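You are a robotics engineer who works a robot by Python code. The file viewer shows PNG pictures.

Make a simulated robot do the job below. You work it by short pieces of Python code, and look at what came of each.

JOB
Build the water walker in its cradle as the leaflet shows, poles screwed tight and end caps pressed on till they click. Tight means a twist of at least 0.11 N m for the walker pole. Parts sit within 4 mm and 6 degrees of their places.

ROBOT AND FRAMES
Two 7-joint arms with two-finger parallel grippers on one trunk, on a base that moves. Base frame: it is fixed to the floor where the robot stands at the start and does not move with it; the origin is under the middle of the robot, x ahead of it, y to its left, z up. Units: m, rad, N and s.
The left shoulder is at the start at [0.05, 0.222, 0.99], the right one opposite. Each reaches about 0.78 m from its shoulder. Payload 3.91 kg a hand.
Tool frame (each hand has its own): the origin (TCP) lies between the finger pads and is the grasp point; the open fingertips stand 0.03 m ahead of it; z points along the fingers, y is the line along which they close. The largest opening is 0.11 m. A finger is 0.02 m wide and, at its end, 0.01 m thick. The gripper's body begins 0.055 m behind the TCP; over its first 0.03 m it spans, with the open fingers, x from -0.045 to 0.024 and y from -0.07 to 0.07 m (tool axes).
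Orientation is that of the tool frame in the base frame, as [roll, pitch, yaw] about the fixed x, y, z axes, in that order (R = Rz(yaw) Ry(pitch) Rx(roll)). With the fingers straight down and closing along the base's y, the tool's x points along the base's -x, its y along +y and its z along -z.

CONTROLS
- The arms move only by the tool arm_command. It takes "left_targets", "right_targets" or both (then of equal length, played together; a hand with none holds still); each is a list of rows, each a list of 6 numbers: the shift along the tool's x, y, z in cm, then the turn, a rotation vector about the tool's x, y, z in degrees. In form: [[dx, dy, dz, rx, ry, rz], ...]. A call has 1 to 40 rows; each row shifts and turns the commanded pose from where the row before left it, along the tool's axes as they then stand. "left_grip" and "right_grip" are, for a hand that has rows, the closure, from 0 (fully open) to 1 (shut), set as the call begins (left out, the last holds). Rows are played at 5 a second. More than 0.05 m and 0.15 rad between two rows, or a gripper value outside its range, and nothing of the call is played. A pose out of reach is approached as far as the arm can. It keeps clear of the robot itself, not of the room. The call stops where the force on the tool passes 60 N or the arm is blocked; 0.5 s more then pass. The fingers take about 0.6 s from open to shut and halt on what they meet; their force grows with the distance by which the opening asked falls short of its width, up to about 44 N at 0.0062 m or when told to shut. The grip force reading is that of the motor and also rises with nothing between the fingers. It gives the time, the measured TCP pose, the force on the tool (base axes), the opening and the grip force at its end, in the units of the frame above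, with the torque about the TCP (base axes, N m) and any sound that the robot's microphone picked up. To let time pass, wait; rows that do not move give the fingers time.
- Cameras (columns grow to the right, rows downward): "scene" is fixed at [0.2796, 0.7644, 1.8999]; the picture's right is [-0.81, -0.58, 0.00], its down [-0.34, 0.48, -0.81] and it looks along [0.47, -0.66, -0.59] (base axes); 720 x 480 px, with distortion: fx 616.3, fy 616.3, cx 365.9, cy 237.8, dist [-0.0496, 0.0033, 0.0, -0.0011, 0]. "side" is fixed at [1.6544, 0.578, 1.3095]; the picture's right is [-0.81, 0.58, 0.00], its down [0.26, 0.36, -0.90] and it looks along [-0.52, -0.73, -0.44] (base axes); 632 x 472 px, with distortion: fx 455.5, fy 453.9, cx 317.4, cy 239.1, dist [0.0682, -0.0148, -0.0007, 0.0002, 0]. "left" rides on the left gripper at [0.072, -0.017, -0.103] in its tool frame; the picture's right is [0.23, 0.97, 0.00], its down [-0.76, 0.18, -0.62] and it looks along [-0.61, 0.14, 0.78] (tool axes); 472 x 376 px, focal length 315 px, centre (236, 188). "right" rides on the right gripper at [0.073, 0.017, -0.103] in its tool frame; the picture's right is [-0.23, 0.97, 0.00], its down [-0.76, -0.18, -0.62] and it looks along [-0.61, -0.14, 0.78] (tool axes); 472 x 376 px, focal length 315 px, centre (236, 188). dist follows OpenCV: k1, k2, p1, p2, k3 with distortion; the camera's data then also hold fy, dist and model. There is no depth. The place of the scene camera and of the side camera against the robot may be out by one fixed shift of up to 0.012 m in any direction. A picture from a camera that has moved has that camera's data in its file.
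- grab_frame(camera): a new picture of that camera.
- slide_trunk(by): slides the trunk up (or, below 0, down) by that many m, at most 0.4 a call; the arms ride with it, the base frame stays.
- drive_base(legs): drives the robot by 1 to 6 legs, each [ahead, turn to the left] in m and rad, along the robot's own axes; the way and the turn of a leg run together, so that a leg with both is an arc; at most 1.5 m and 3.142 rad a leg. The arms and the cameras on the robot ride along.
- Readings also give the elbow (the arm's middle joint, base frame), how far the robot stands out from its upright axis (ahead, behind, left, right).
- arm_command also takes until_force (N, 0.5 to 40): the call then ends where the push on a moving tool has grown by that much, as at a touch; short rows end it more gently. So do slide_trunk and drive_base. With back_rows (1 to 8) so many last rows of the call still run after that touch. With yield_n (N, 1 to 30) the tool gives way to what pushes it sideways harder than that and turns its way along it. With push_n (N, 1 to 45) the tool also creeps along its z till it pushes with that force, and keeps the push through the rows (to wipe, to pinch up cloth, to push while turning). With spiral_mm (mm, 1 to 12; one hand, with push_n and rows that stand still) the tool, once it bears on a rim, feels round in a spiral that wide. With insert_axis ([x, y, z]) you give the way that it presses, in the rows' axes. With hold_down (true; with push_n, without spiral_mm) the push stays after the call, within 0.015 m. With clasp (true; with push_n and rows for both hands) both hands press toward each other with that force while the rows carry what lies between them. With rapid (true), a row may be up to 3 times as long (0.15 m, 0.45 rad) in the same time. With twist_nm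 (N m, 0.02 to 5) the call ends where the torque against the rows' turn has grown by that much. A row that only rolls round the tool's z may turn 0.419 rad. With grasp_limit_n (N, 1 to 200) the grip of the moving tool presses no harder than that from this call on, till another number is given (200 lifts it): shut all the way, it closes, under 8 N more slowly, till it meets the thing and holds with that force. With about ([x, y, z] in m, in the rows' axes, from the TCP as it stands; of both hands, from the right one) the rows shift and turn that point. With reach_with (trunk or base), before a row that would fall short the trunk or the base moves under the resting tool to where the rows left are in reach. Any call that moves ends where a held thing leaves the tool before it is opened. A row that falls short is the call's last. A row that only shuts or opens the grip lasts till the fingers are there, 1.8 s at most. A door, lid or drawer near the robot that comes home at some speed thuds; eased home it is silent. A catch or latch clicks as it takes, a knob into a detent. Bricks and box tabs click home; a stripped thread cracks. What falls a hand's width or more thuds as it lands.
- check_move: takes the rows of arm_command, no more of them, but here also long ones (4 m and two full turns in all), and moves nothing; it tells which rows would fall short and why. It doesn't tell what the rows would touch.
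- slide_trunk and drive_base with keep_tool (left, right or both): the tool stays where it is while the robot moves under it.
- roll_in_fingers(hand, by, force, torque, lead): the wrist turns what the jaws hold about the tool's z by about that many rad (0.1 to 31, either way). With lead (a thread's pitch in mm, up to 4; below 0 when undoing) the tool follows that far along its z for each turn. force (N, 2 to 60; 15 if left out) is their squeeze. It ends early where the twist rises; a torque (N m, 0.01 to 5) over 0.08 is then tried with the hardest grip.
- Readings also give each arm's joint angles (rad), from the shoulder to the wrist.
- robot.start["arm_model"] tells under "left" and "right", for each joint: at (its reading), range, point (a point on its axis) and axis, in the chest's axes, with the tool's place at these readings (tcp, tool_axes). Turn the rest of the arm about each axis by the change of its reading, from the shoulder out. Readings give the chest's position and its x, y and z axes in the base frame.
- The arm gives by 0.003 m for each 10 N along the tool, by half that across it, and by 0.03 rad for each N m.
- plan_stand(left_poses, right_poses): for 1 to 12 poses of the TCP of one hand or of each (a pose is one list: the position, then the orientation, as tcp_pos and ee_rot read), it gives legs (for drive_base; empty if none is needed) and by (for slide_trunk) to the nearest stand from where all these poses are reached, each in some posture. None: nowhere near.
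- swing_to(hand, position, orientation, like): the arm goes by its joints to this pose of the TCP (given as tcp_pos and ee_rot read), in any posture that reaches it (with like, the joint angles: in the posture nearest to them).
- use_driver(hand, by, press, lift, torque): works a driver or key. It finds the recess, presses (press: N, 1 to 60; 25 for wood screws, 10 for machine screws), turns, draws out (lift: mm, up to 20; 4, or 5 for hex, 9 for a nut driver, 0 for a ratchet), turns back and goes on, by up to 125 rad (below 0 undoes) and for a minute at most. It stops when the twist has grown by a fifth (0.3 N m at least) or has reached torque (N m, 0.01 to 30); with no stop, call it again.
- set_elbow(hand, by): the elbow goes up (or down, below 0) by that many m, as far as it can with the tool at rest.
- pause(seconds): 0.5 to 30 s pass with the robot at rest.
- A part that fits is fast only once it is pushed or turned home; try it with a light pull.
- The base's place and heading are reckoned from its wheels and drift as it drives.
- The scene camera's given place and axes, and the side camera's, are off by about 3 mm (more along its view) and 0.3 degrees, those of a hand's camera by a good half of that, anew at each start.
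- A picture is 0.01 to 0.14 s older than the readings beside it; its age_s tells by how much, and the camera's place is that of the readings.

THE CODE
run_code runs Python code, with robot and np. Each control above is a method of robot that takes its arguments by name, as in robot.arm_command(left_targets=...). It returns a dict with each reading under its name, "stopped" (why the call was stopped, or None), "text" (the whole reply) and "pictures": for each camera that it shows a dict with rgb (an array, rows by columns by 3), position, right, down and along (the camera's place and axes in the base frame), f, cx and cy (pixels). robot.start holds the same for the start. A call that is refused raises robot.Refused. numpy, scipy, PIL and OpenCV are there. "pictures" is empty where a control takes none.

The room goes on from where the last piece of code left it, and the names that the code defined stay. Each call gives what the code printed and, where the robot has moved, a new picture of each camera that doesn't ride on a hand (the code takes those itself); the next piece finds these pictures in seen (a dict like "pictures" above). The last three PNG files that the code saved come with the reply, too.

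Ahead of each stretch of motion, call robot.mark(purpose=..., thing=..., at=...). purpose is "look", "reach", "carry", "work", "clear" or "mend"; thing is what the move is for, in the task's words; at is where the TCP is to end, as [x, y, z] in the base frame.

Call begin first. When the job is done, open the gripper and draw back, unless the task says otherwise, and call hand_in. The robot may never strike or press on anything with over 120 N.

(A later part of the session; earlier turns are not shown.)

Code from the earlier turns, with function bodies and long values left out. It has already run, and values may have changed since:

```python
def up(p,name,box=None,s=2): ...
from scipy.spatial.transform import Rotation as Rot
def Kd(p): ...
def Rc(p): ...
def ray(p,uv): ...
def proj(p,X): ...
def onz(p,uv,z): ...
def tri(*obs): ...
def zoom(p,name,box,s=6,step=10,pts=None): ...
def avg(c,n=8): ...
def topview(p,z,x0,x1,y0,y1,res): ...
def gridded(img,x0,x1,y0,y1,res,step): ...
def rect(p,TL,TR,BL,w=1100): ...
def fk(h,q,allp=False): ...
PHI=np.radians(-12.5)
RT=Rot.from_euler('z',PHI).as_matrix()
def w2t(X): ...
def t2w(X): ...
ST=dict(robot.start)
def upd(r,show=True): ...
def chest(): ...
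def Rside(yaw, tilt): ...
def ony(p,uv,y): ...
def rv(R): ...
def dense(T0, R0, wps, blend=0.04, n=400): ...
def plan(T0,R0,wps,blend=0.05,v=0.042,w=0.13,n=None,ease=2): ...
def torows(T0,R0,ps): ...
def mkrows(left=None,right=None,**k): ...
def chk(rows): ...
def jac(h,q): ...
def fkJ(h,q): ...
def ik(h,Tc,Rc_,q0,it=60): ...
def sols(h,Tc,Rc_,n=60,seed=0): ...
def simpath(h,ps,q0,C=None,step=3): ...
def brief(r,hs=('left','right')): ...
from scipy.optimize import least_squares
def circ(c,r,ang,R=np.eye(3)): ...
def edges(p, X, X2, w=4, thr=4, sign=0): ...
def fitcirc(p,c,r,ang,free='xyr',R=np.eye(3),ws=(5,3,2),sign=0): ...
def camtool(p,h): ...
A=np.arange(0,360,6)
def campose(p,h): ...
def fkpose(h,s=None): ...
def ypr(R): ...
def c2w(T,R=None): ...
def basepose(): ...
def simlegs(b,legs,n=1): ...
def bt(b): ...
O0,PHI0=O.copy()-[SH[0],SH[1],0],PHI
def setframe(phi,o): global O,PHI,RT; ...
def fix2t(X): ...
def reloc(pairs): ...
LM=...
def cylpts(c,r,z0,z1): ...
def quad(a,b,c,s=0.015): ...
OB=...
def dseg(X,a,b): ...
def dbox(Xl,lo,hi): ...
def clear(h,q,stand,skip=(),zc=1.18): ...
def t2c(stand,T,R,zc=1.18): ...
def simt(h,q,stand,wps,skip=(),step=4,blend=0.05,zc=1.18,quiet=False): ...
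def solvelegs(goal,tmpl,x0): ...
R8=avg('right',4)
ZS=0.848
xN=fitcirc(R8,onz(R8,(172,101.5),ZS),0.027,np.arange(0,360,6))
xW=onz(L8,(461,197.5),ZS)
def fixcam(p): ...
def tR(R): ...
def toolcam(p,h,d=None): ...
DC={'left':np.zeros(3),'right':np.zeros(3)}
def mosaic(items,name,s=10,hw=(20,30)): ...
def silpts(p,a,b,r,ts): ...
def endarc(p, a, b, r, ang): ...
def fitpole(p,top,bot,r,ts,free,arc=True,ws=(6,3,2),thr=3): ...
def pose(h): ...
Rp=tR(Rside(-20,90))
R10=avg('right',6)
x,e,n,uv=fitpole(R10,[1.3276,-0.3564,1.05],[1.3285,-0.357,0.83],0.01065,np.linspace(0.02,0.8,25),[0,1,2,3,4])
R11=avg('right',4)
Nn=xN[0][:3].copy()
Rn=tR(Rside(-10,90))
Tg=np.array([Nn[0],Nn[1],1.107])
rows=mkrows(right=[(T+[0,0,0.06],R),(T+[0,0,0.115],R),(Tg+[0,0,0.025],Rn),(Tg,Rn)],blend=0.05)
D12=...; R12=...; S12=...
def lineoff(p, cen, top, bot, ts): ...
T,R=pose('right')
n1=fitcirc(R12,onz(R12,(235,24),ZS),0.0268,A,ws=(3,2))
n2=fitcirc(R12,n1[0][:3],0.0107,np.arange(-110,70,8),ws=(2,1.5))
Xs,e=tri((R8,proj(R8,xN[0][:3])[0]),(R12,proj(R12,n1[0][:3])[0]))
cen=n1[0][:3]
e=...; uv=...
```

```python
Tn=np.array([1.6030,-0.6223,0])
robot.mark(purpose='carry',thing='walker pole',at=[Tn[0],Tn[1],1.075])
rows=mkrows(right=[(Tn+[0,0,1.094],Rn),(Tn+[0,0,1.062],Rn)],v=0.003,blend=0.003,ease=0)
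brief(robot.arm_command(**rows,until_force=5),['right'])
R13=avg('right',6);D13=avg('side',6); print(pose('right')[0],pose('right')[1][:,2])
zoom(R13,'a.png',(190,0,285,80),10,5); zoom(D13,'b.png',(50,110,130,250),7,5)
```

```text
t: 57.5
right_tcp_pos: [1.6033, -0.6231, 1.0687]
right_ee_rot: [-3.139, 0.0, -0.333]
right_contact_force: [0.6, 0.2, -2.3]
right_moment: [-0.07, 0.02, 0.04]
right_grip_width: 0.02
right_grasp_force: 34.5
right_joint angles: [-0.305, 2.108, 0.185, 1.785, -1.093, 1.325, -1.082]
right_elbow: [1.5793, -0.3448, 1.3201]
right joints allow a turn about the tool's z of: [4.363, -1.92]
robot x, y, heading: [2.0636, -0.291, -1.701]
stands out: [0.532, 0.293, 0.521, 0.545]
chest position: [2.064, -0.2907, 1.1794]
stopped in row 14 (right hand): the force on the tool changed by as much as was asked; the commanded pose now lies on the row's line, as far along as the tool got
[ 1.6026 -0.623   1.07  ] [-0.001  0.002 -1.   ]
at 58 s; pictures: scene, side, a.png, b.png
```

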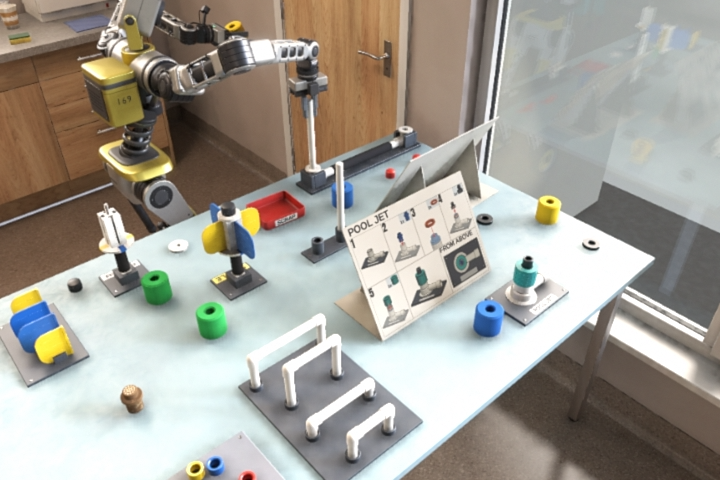

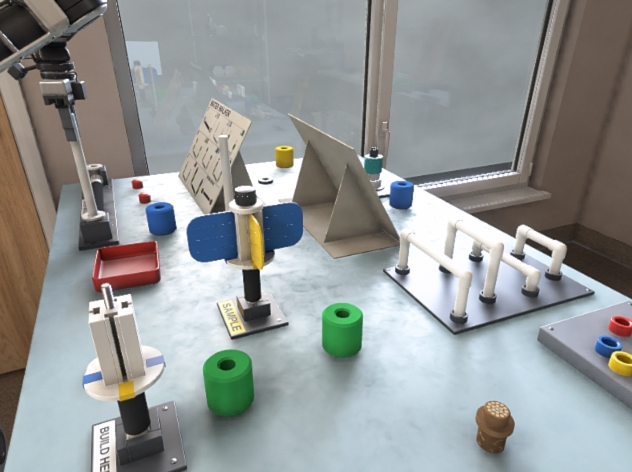

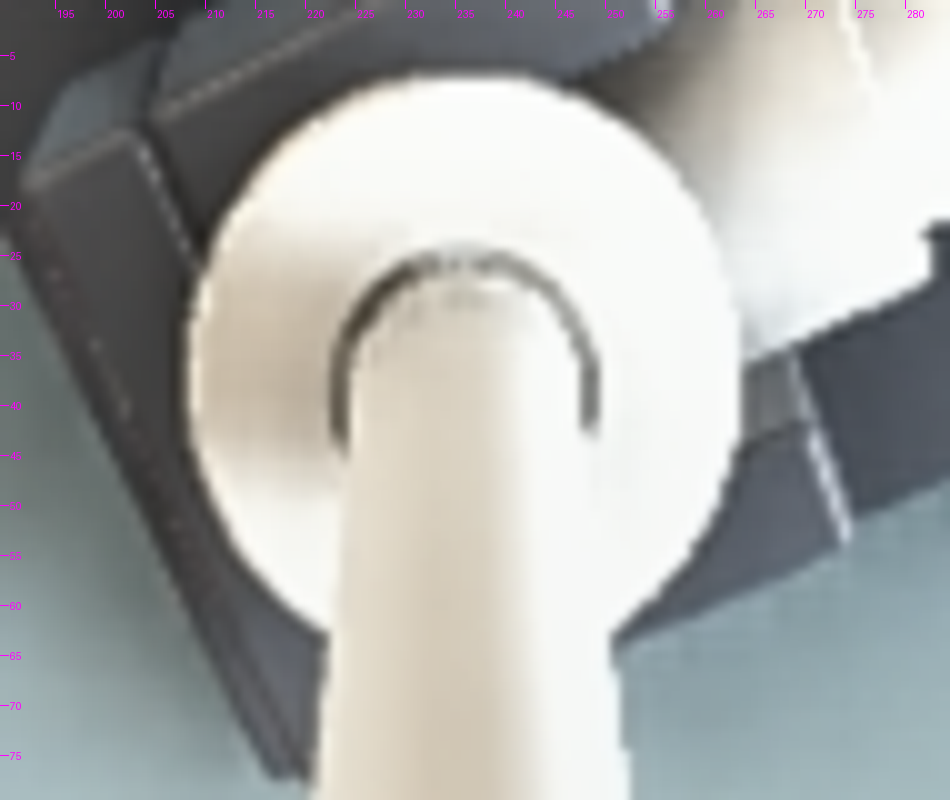

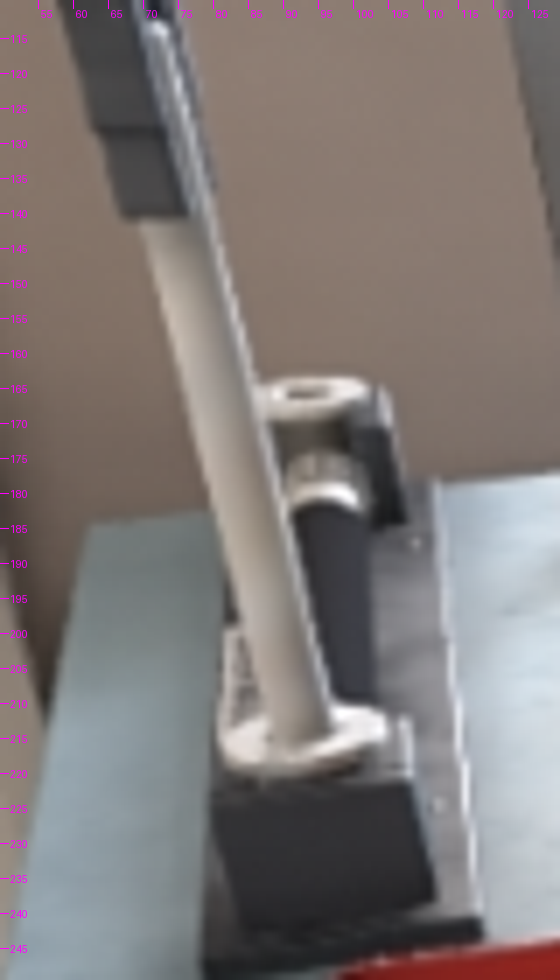

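```python
robot.mark(purpose='work',thing='walker pole',at=[Tn[0],Tn[1],1.065])
brief(robot.roll_in_fingers(hand='right',by=14,force=15,torque=0.15,lead=2),['right'])
R14=avg('right',6);D14=avg('side',6); print(pose('right')[0],pose('right')[1][:,2])
zoom(R14,'a.png',(0,0,472,280),3,20); zoom(D14,'b.png',(40,80,130,250),6,5)
```

```text
t: 88.7
right_tcp_pos: [1.6029, -0.6222, 1.0656]
right_ee_rot: [-3.14, 0.008, -1.769]
right_contact_force: [-0.1, 1.0, -0.3]
right_mean force: [0.18, -0.15, 0.13]
right_moment: [0.01, 0.0, 0.0]
right_grip_width: 0.0326
right_grasp_force: 0.0
right_joint angles: [-0.304, 2.133, 0.15, 1.784, -1.068, 1.295, 0.335]
right_elbow: [1.5829, -0.3469, 1.3281]
robot x, y, heading: [2.0636, -0.291, -1.701]
stands out: [0.532, 0.293, 0.521, 0.541]
chest position: [2.0641, -0.2907, 1.1795]
fingers rolled: 13.998
strokes: 6
[ 1.602  -0.6222  1.0665] [ 0.0033  0.0065 -1.    ]
at 89 s; pictures: scene, side, a.png, b.png
```

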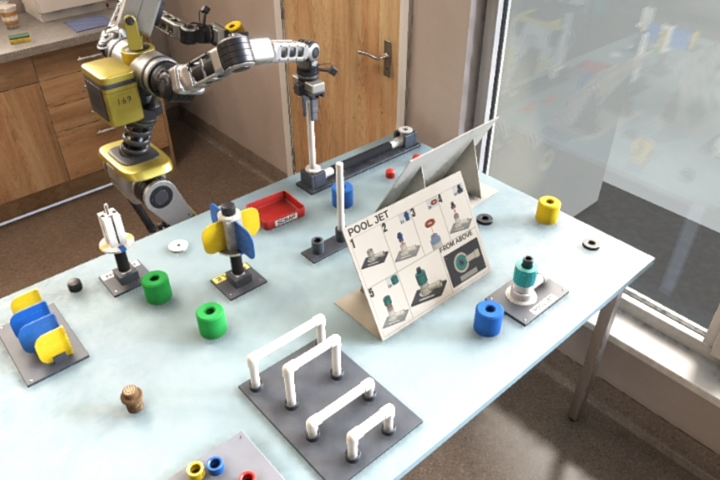

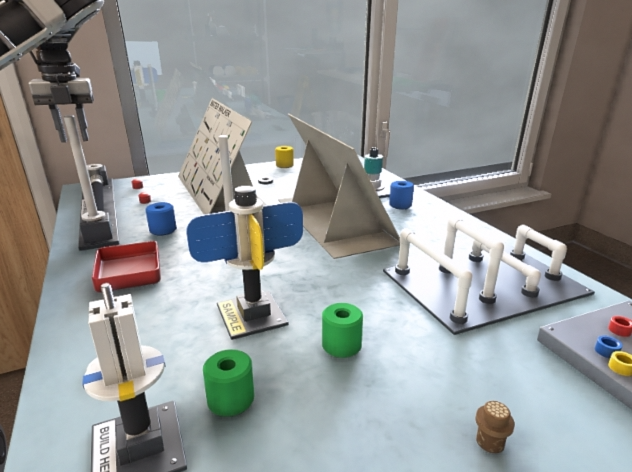

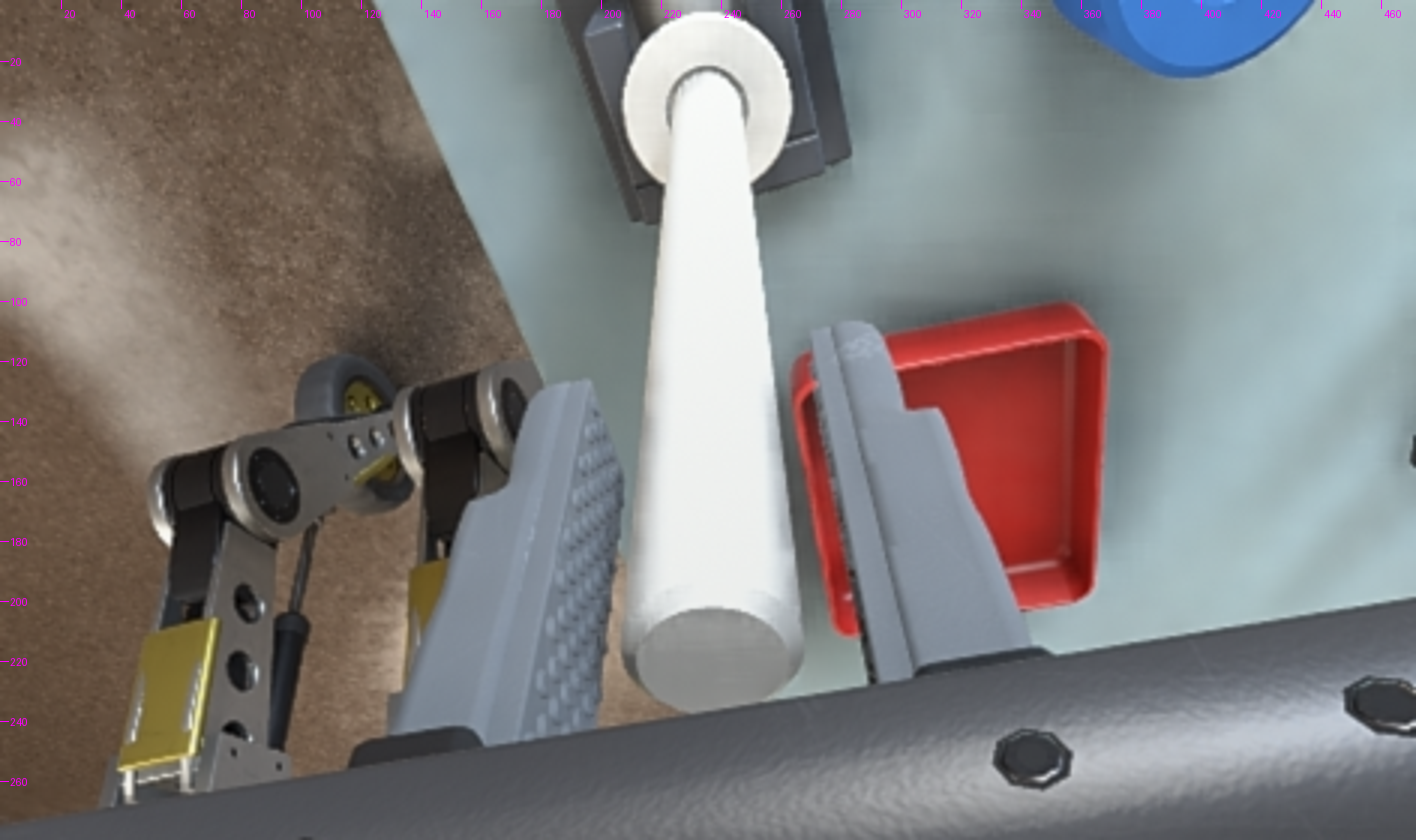

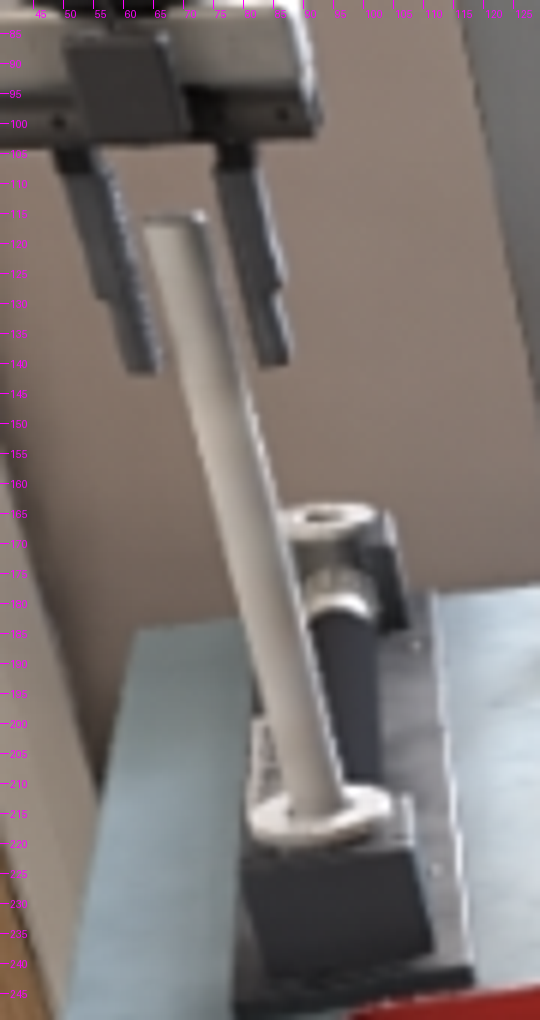

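```python
def poletop(p,h='right'):
    q=toolcam(p,h); x=fitcirc(q,[-0.001,0,-0.025],0.0087,np.arange(-120,121,8),free='xyz',ws=(4,2,2))
    T,R=campose(p,h); return x,T+R@x[0][:3]
for p in(R10,R11,R12,R13,R14): print(poletop(p))
mosaic([(p,(237,215),None) for p in (R13,R14)],'a.png',8,(40,30))
mosaic([(p,(236,35),None) for p in (R13,R14)],'b.png',8,(40,34))
```

```text
((array([-0.0011,  0.0003, -0.0273,  0.0087]), 0.24, 31), array([ 1.3264, -0.3556,  1.0515]))
((array([ 0.0101,  0.0025, -0.0365,  0.0087]), 0.6, 31), array([ 1.3353, -0.3631,  1.0607]))
((array([ 0.008 ,  0.0022, -0.0339,  0.0087]), 0.67, 28), array([ 1.6057, -0.6265,  1.1387]))
((array([ 0.0079,  0.0022, -0.0339,  0.0087]), 0.48, 27), array([ 1.6094, -0.6277,  1.104 ]))
((array([-0.0011,  0.    , -0.0258,  0.0087]), 0.17, 30), array([ 1.6021, -0.6213,  1.0924]))
at 89 s; pictures: a.png, z.png, b.png
```

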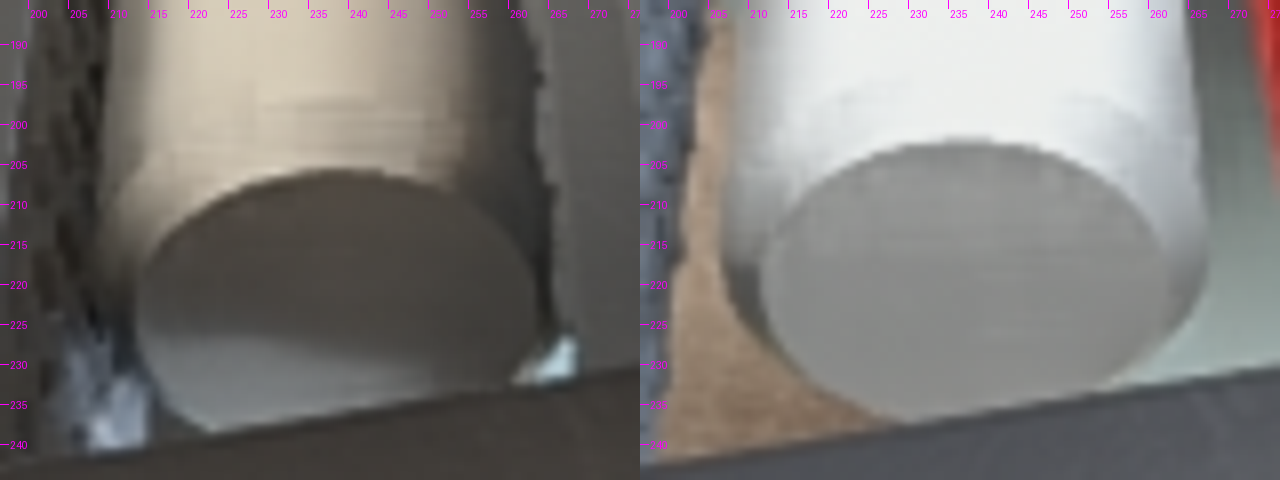

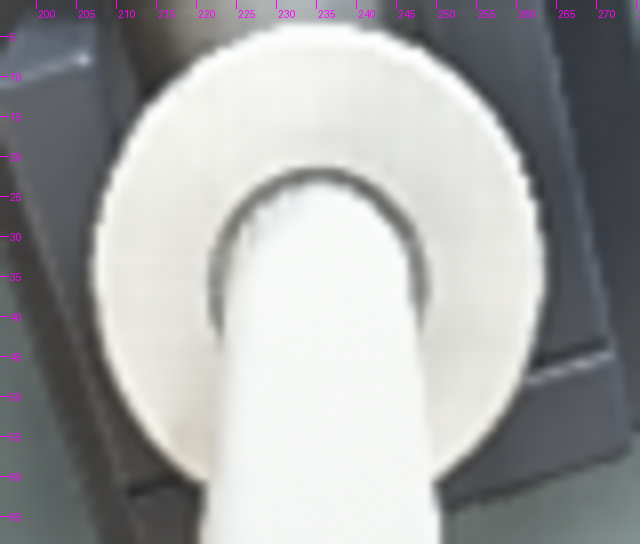

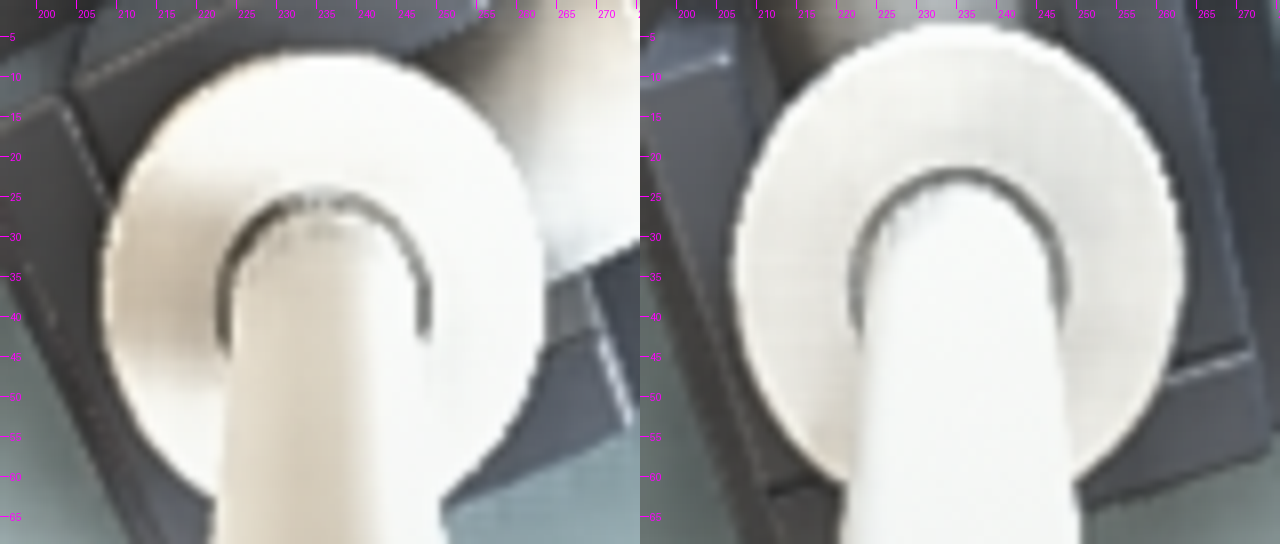

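```python
brief(robot.roll_in_fingers(hand='right',by=25,force=15,torque=0.15,lead=2.5),['right'])
R15=avg('right',6);D15=avg('side',6); print(pose('right')[0],pose('right')[1][:,2]); print(poletop(R15))
zoom(R15,'a.png',(0,0,472,280),3,20)
```

```text
t: 104.9
right_tcp_pos: [1.6022, -0.6226, 1.0642]
right_ee_rot: [3.137, 0.013, -2.075]
right_contact_force: [-0.5, -0.6, 0.3]
right_mean force: [0.05, -0.27, 0.15]
right_moment: [0.01, -0.01, -0.02]
right_grip_width: 0.0323
right_grasp_force: 0.1
right_joint angles: [-0.304, 2.173, 0.113, 1.78, -1.026, 1.26, 0.618]
right_elbow: [1.5868, -0.3497, 1.3379]
robot x, y, heading: [2.0636, -0.291, -1.701]
stands out: [0.532, 0.293, 0.521, 0.535]
chest position: [2.0641, -0.2907, 1.1795]
fingers rolled: 4.451
strokes: 4
stopped: the twist at the wrist rose to the torque asked for
[ 1.6038 -0.6215  1.0649] [ 0.0028  0.0103 -0.9999]
((array([-0.0015,  0.0009, -0.0253,  0.0087]), 0.15, 30), array([ 1.6037, -0.62  ,  1.0902]))
at 105 s; pictures: scene, side, a.png
```

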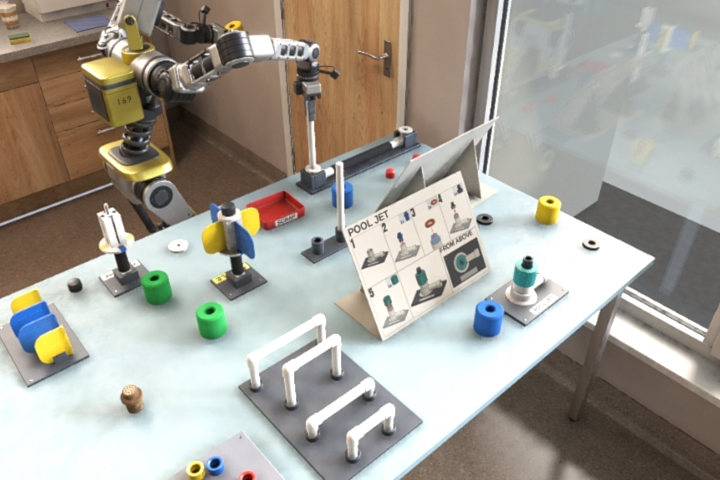

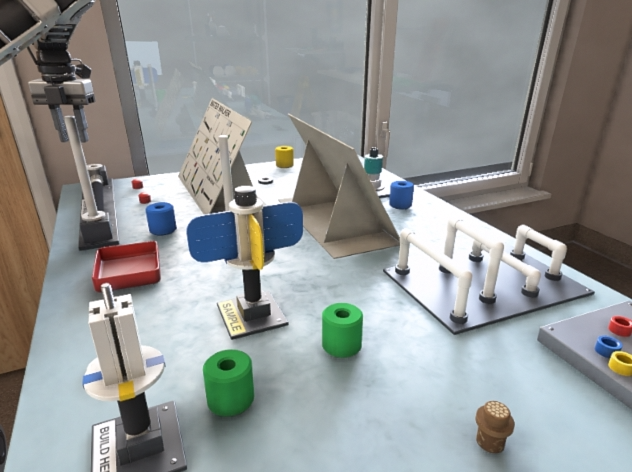

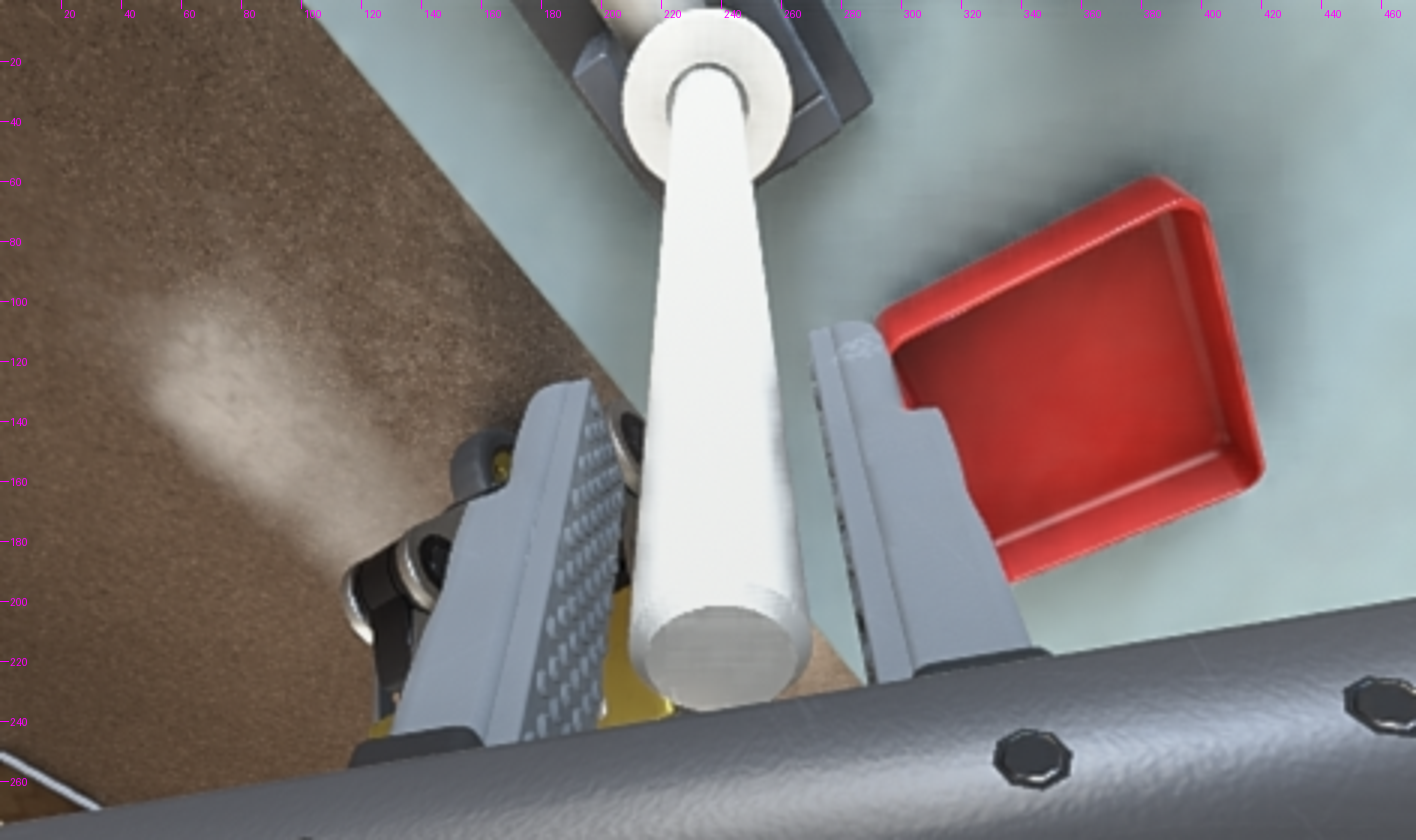

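```python
NW=np.array([1.6025,-0.6213,0.849]); P1W=np.array([1.3275,-0.3562,1.05])
reloc([(LM['N'],NW),(LM['P1'],P1W),(LM['W'],xW)])
OB.pop('P1'); OB['pN']=cylpts(LM['N'],0.011,0.85,1.09)
P2W=P1W+RT@(LM['P2']-LM['P1']); Rp=tR(Rside(-50,90))
T,R=pose('right')
wp=[(T+[0,0,0.10],R),([P2W[0],P2W[1],1.15],None),([P2W[0],P2W[1],1.10],Rp)]
rows=mkrows(right=wp,blend=0.035)
simpath('right',plan(T,R,wp,blend=0.035),ST['right_joint angles'])
robot.mark(purpose='reach',thing='walker pole',at=[P2W[0],P2W[1],1.025])
if chk(rows):
    brief(robot.arm_command(**rows,right_grip=0.5),['right'])
    R16=avg('right',6)
    x,e,n,uv=fitpole(R16,[P2W[0],P2W[1],1.048],[P2W[0],P2W[1],0.83],0.01065,np.linspace(0.02,0.9,25),[0,1,3,4]); print(x,e,n,P2W)
    zoom(R16,'a.png',(0,0,472,280),3,20,pts=uv)
```

```text
res [[-0.0006, -0.005], [-0.0009, 0.0026], [0.0015, 0.0024]] phi -8.94 base [  1.4001   0.8951 -88.6349]
0 [-0.27  2.18  0.12  1.78 -1.01  1.29  0.62] err 0.000 elbow [ 1.588 -0.344  1.34 ]
3 [-0.12  2.2   0.14  1.63 -0.95  1.54  0.42] err 0.000 elbow [ 1.595 -0.32   1.353]
6 [ 0.16  1.99 -0.07  1.47 -1.17  1.72 -0.15] err 0.000 elbow [ 1.567 -0.276  1.301]
9 [ 0.25  1.9  -0.17  1.11 -1.32  1.79 -0.84] err 0.000 elbow [ 1.558 -0.269  1.275]
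12 [ 0.1   1.82 -0.11  0.8  -1.39  1.74 -1.42] err 0.000 elbow [ 1.549 -0.286  1.252]
13 [ 0.16  1.79 -0.16  0.83 -1.41  1.72 -1.44] err 0.000 elbow [ 1.547 -0.282  1.244]
14 rows: every row is in reach
t: 108.1
right_tcp_pos: [1.3121, -0.4455, 1.1003]
right_ee_rot: [-3.136, 0.005, -1.029]
right_contact_force: [0.1, 0.4, 0.5]
right_moment: [-0.02, 0.0, -0.01]
right_grip_width: 0.0554
right_grasp_force: 0.0
right_joint angles: [0.075, 1.817, -0.14, 0.806, -1.353, 1.702, -1.452]
right_elbow: [1.5505, -0.2883, 1.2524]
right joints allow a turn about the tool's z of: [4.538, -1.571]
robot x, y, heading: [2.0636, -0.291, -1.701]
stands out: [0.532, 0.293, 0.521, 0.784]
chest position: [2.0641, -0.2907, 1.1795]
[ 1.3141 -0.4466  1.048   1.3155 -0.4476  0.83    0.0106] 0.18 65 [ 1.3136 -0.4445  1.0506]
at 108 s; pictures: scene, side, a.png
```

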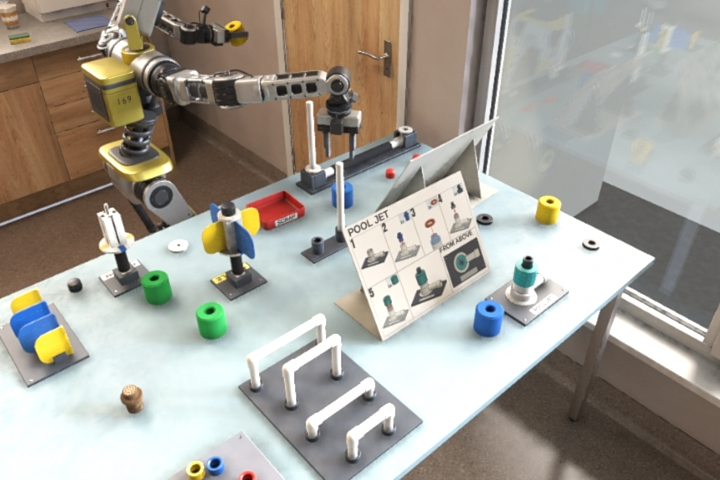

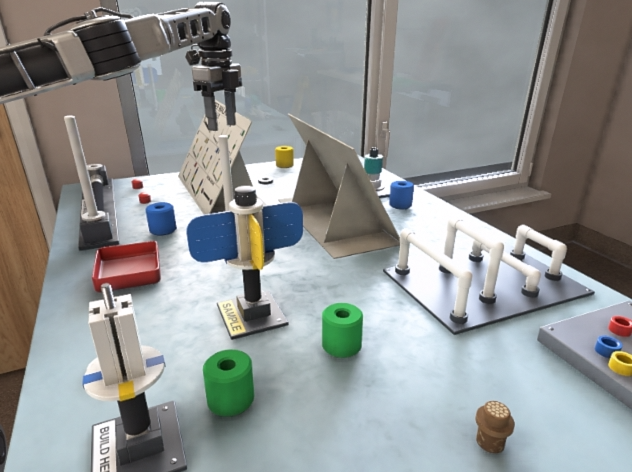

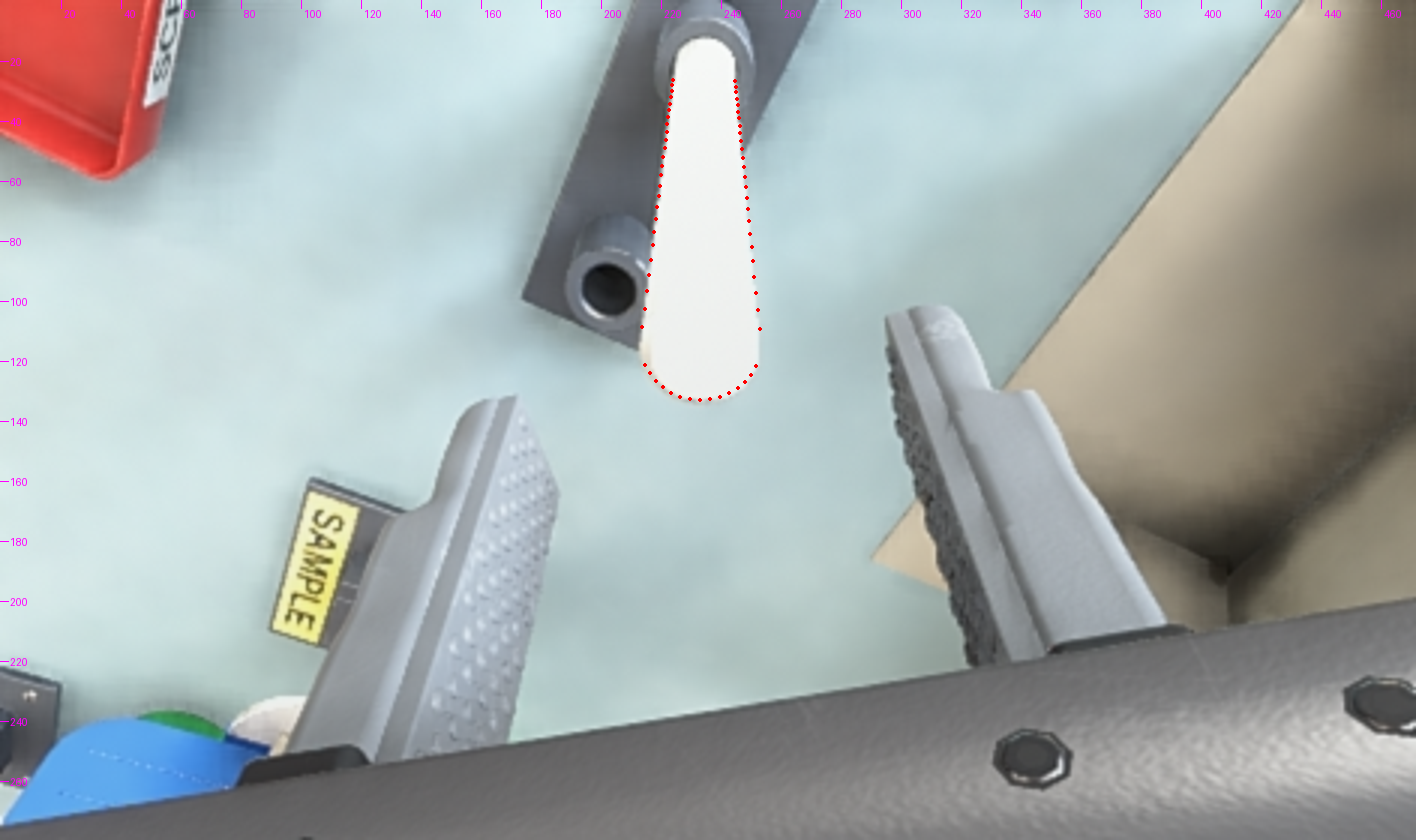

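```python
Tg=np.array([1.3143,-0.4468,1.025])
r=brief(robot.arm_command(**mkrows(right=[(Tg+[0,0,0.055],Rp),(Tg,Rp)],v=0.03)),[])
R17=avg('right',3); pt=poletop(R17); print(pt)
assert not r['stopped'] and np.linalg.norm(pt[0][0][:2])<0.004
r=brief(robot.arm_command(right_targets=[[0]*6],right_grip=1,grasp_limit_n=35),['right'])
OB.pop('P2')
T,R=pose('right'); hd=basepose()[2]; fw=np.array([np.cos(hd),np.sin(hd),0]); DRV=0.32
Tw=t2w([*LM['W'][:2],1.125])-fw*DRV
wp=[(T+[0,0,0.06],R),(T+[0,0,0.125],R),(t2w([0.85,0.44,1.145]),None),(Tw,Rp)]
rows=mkrows(right=wp,blend=0.08)
simpath('right',plan(T,R,wp,blend=0.08),ST['right_joint angles'])
robot.mark(purpose='carry',thing='walker pole',at=t2w([*LM['W'][:2],1.07]).tolist())
if 0.015<ST['right_grip_width']<0.025 and chk(rows):
    r=brief(robot.arm_command(**rows),['right'])
    if not r['stopped']:
        brief(robot.drive_base(legs=[[DRV,0]]),['right'])
        R18=avg('right',6);D18=avg('side',6);S18=avg('scene',6)
        zoom(R18,'a.png',(0,0,472,280),3,20,pts=proj(R18,[t2w(LM[k]) for k in ['W','C1','C2']])); zoom(D18,'b.png',(55,80,125,200),8,5); zoom(S18,'c.png',(375,50,435,160),8,5)
```

```text
t: 109.6
right joints allow a turn about the tool's z of: [4.538, -1.571]
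robot x, y, heading: [2.0636, -0.291, -1.701]
stands out: [0.532, 0.293, 0.521, 0.782]
chest position: [2.0642, -0.2907, 1.1795]
((array([ 0.0003,  0.001 , -0.0286,  0.0087]), 0.27, 31), array([ 1.3138, -0.445 ,  1.0518]))
t: 110.8
right_tcp_pos: [1.314, -0.4453, 1.0231]
right_ee_rot: [3.138, -0.007, -1.033]
right_contact_force: [0.2, 0.5, -0.6]
right_mean force: [0.13, 0.31, -0.11]
right_moment: [0.01, -0.04, -0.01]
right_grip_width: 0.0202
right_grasp_force: 34.4
right_joint angles: [0.391, 1.754, -0.6, 0.935, -1.306, 1.506, -1.403]
right_elbow: [1.5454, -0.2715, 1.2238]
right joints allow a turn about the tool's z of: [4.538, -1.571]
robot x, y, heading: [2.0636, -0.291, -1.701]
stands out: [0.532, 0.293, 0.521, 0.782]
chest position: [2.0641, -0.2907, 1.1795]
0 [ 0.39  1.76 -0.56  0.93 -1.32  1.54 -1.4 ] err 0.000 elbow [ 1.546 -0.27   1.229]
3 [ 0.01  1.86  0.01  0.78 -1.37  1.78 -1.45] err 0.000 elbow [ 1.552 -0.292  1.265]
6 [-0.27  1.98  0.19  0.97 -1.19  1.7  -1.15] err 0.000 elbow [ 1.561 -0.326  1.291]
9 [-0.58  2.17  0.36  1.   -0.99  1.59 -0.96] err 0.000 elbow [ 1.583 -0.389  1.315]
12 [-0.74  2.36  0.46  1.07 -0.88  1.5  -0.74] err 0.000 elbow [ 1.614 -0.442  1.328]
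14 [-0.79  2.43  0.49  1.06 -0.84  1.47 -0.68] err 0.000 elbow [ 1.628 -0.461  1.33 ]
15 rows: every row is in reach
t: 114.3
right_tcp_pos: [1.5728, -0.7471, 1.1262]
right_ee_rot: [-3.134, 0.007, -1.031]
right_contact_force: [-0.4, 0.5, -0.7]
right_moment: [-0.02, 0.0, 0.01]
right_grip_width: 0.0202
right_grasp_force: 34.9
right_joint angles: [-0.801, 2.447, 0.48, 1.033, -0.819, 1.484, -0.695]
right_elbow: [1.6326, -0.4649, 1.3317]
right joints allow a turn about the tool's z of: [3.665, -2.443]
robot x, y, heading: [2.0636, -0.291, -1.701]
stands out: [0.611, 0.293, 0.521, 0.486]
chest position: [2.064, -0.2907, 1.1799]
t: 116.7
right_tcp_pos: [1.5364, -1.0675, 1.1255]
right_ee_rot: [-3.134, 0.004, -1.02]
right_contact_force: [0.0, -0.7, -0.5]
right_moment: [0.0, 0.0, 0.0]
right_grip_width: 0.0202
right_grasp_force: 34.5
right_joint angles: [-0.801, 2.445, 0.48, 1.035, -0.819, 1.482, -0.695]
right_elbow: [1.5941, -0.7852, 1.3291]
robot x, y, heading: [2.0222, -0.6047, -1.69]
stands out: [0.612, 0.293, 0.521, 0.486]
chest position: [2.0232, -0.6064, 1.1797]
at 117 s; pictures: scene, side, a.png, b.png, c.png
```

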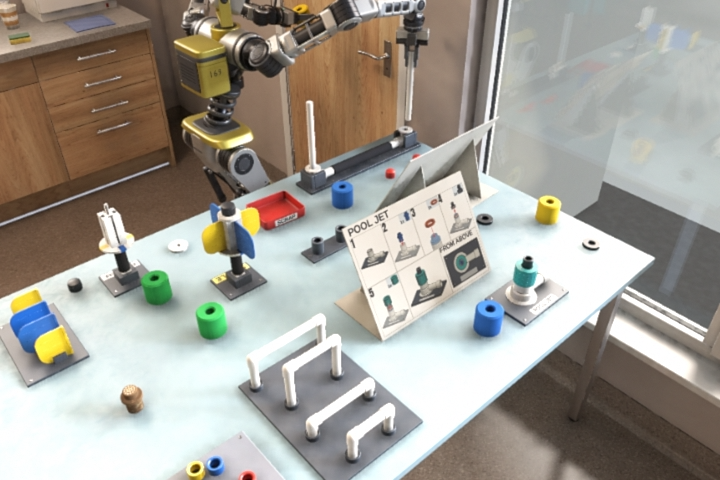

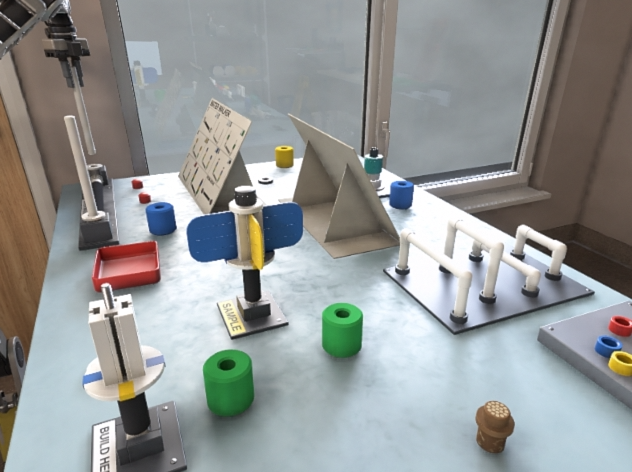

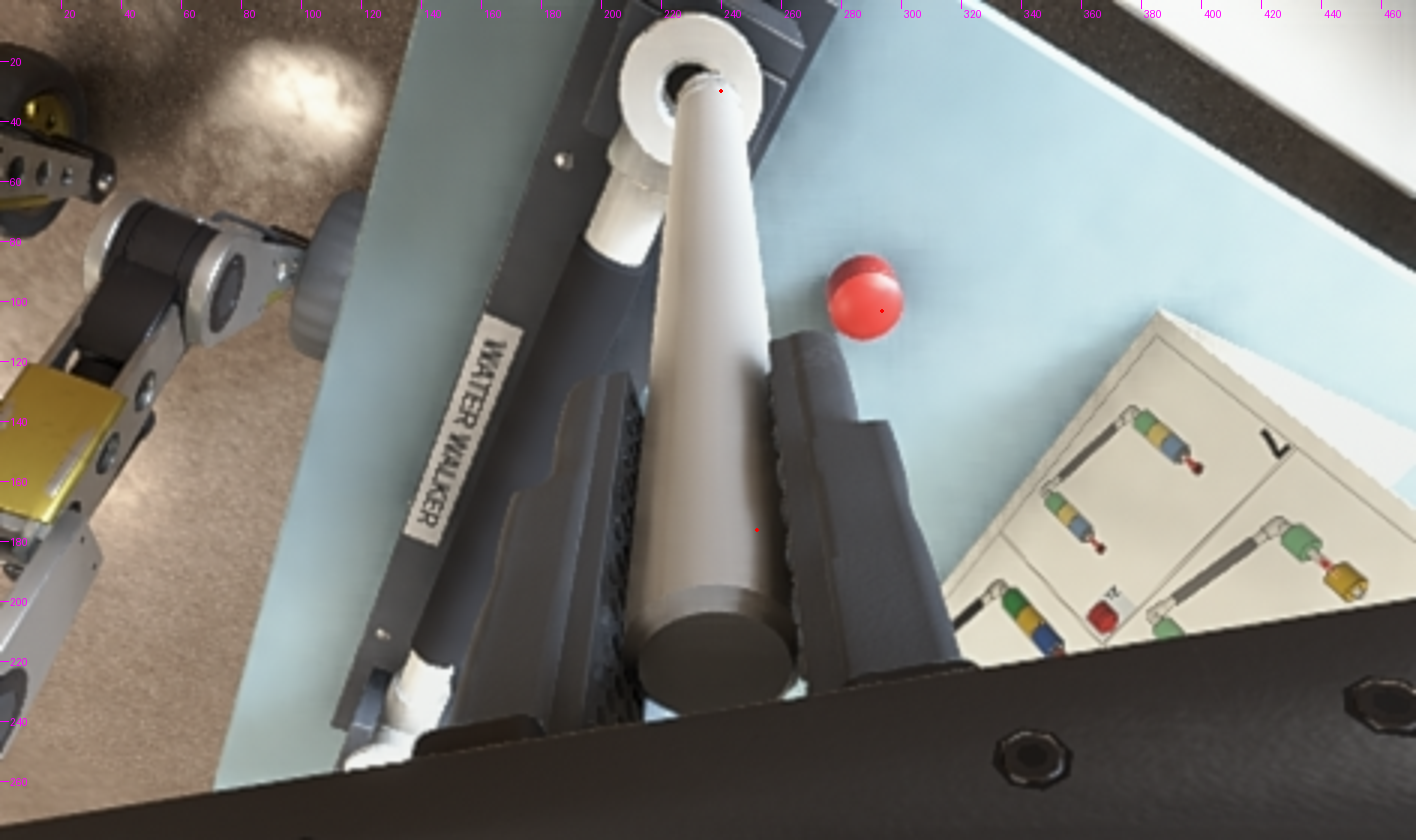

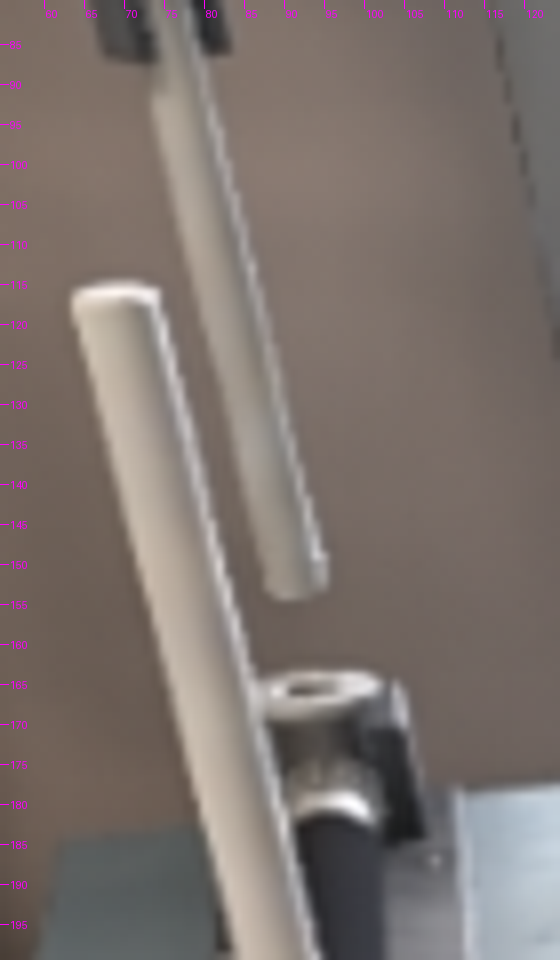

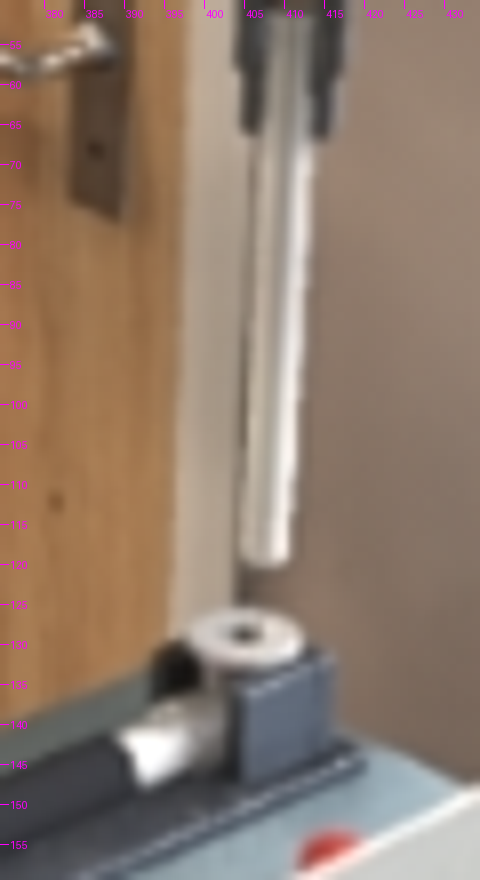

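```python
T,R=pose('right'); print(T,R[:,2])
n1=fitcirc(R18,onz(R18,(230,30),0.849),0.0265,A,ws=(3,2)); print(n1); cen=n1[0][:3]
eqs=[]
o=lineoff(R18,cen,T+[0,0,-0.03],T+[0,0,-0.235],np.linspace(0.05,0.7,25)); print('hand',o); eqs.append(o)
M=Rot.from_euler('z',PHI-PHI0).as_matrix()
for p,uv in[(D18,(93.5,166)),(S18,(405,129))]:
    c=onz(p,uv,0.855); c=fitcirc(p,c,0.027,A,ws=(1.5,1.2))[0][:3]; off=M.T@(T-cen); off[2]=0
    e,m,mt,r_=lineoff(p,c,c+off+[0,0,0.22],c+off+[0,0,0.045],np.linspace(0,0.95,30)); print(M@e,m,mt,r_); eqs.append((M@e,m))
d=np.linalg.lstsq(np.array([q[0][:2] for q in eqs]),np.array([q[1] for q in eqs]),rcond=None)[0]; print('miss',d,'tool line',(T+R[:,2]*0.276-cen)[:2])
mosaic([(p,(233,32),None) for p in (R12,R18)],'a.png',10,(32,30))
```

```text
[ 1.536  -1.0676  1.1255] [ 0.0034  0.009  -1.    ]
(array([ 1.5415, -1.057 ,  0.849 ,  0.0265]), 0.15, 51)
hand (array([0.9774, 0.2114, 0.    ]), -0.0056, -0.0075, np.float64(0.0104))
[-0.9951  0.0986  0.    ] 0.0041 0.0037 0.0116
[-0.8179 -0.5754  0.    ] 0.0076 0.0101 0.0114
miss [-0.0046 -0.0065] tool line [-0.0046 -0.0081]
at 117 s; pictures: z.png, a.png
```

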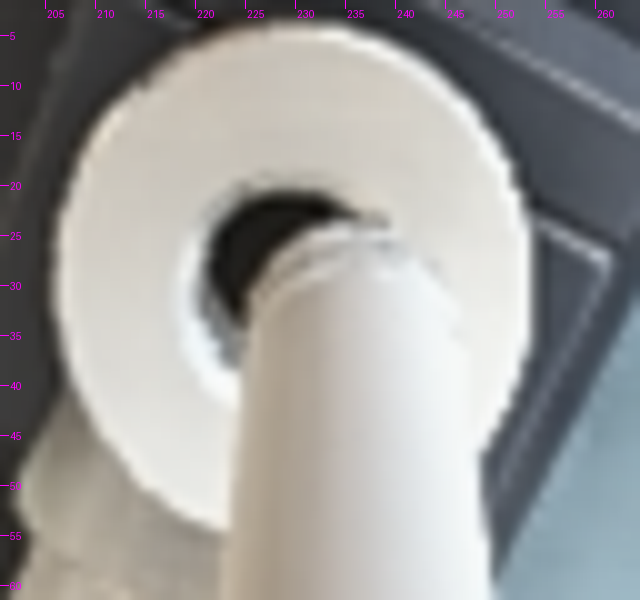

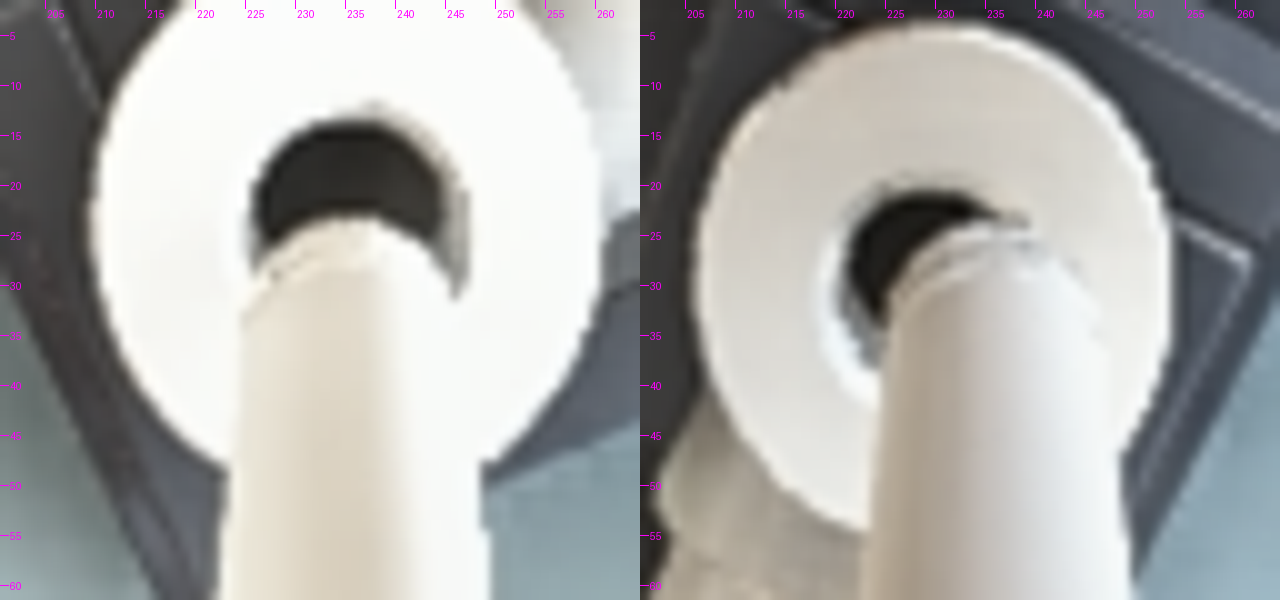

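```python
Tn=np.array([1.542,-1.0582,0])
robot.mark(purpose='carry',thing='walker pole',at=[Tn[0],Tn[1],1.07])
r=brief(robot.arm_command(**mkrows(right=[(Tn+[0,0,1.094],Rp)],v=0.015,ease=1)),[])
T,R=pose('right'); miss=(T+R[:,2]*0.245-Tn)[:2]; print(T,R[:,2],miss)
if np.linalg.norm(miss)<0.004:
    T1=T-[miss[0],miss[1],0.003]
    rows={'right_targets':torows(T,R,[(T1-[0,0,0.004*i],R) for i in range(9)])}
    brief(robot.arm_command(**rows,until_force=5),['right'])
R19=avg('right',6); print(pose('right')[0],pose('right')[1][:,2])
zoom(R19,'a.png',(190,0,285,80),8,5)
```

```text
t: 118.0
right joints allow a turn about the tool's z of: [3.665, -2.443]
robot x, y, heading: [2.0221, -0.6052, -1.69]
stands out: [0.6, 0.293, 0.521, 0.487]
chest position: [2.0232, -0.6066, 1.1797]
[ 1.5424 -1.0569  1.0948] [-0.004   0.0018 -1.    ] [-0.0006  0.0018]
t: 120.1
right_tcp_pos: [1.5438, -1.0583, 1.0684]
right_ee_rot: [3.139, 0.004, -1.03]
right_contact_force: [0.1, 4.5, 0.5]
right_moment: [0.09, 0.21, 0.01]
right_grip_width: 0.02
right_grasp_force: 34.2
right_joint angles: [-0.815, 2.391, 0.436, 1.206, -0.86, 1.316, -0.614]
right_elbow: [1.5809, -0.7797, 1.3179]
right joints allow a turn about the tool's z of: [3.665, -2.443]
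robot x, y, heading: [2.0221, -0.6052, -1.69]
stands out: [0.601, 0.293, 0.521, 0.489]
chest position: [2.0233, -0.606, 1.1796]
stopped in row 8 (right hand): the force on the tool changed by as much as was asked; the commanded pose now lies on the row's line, as far along as the tool got
[ 1.5432 -1.0579  1.0702] [-0.004   0.0016 -1.    ]
at 120 s; pictures: scene, side, a.png
```

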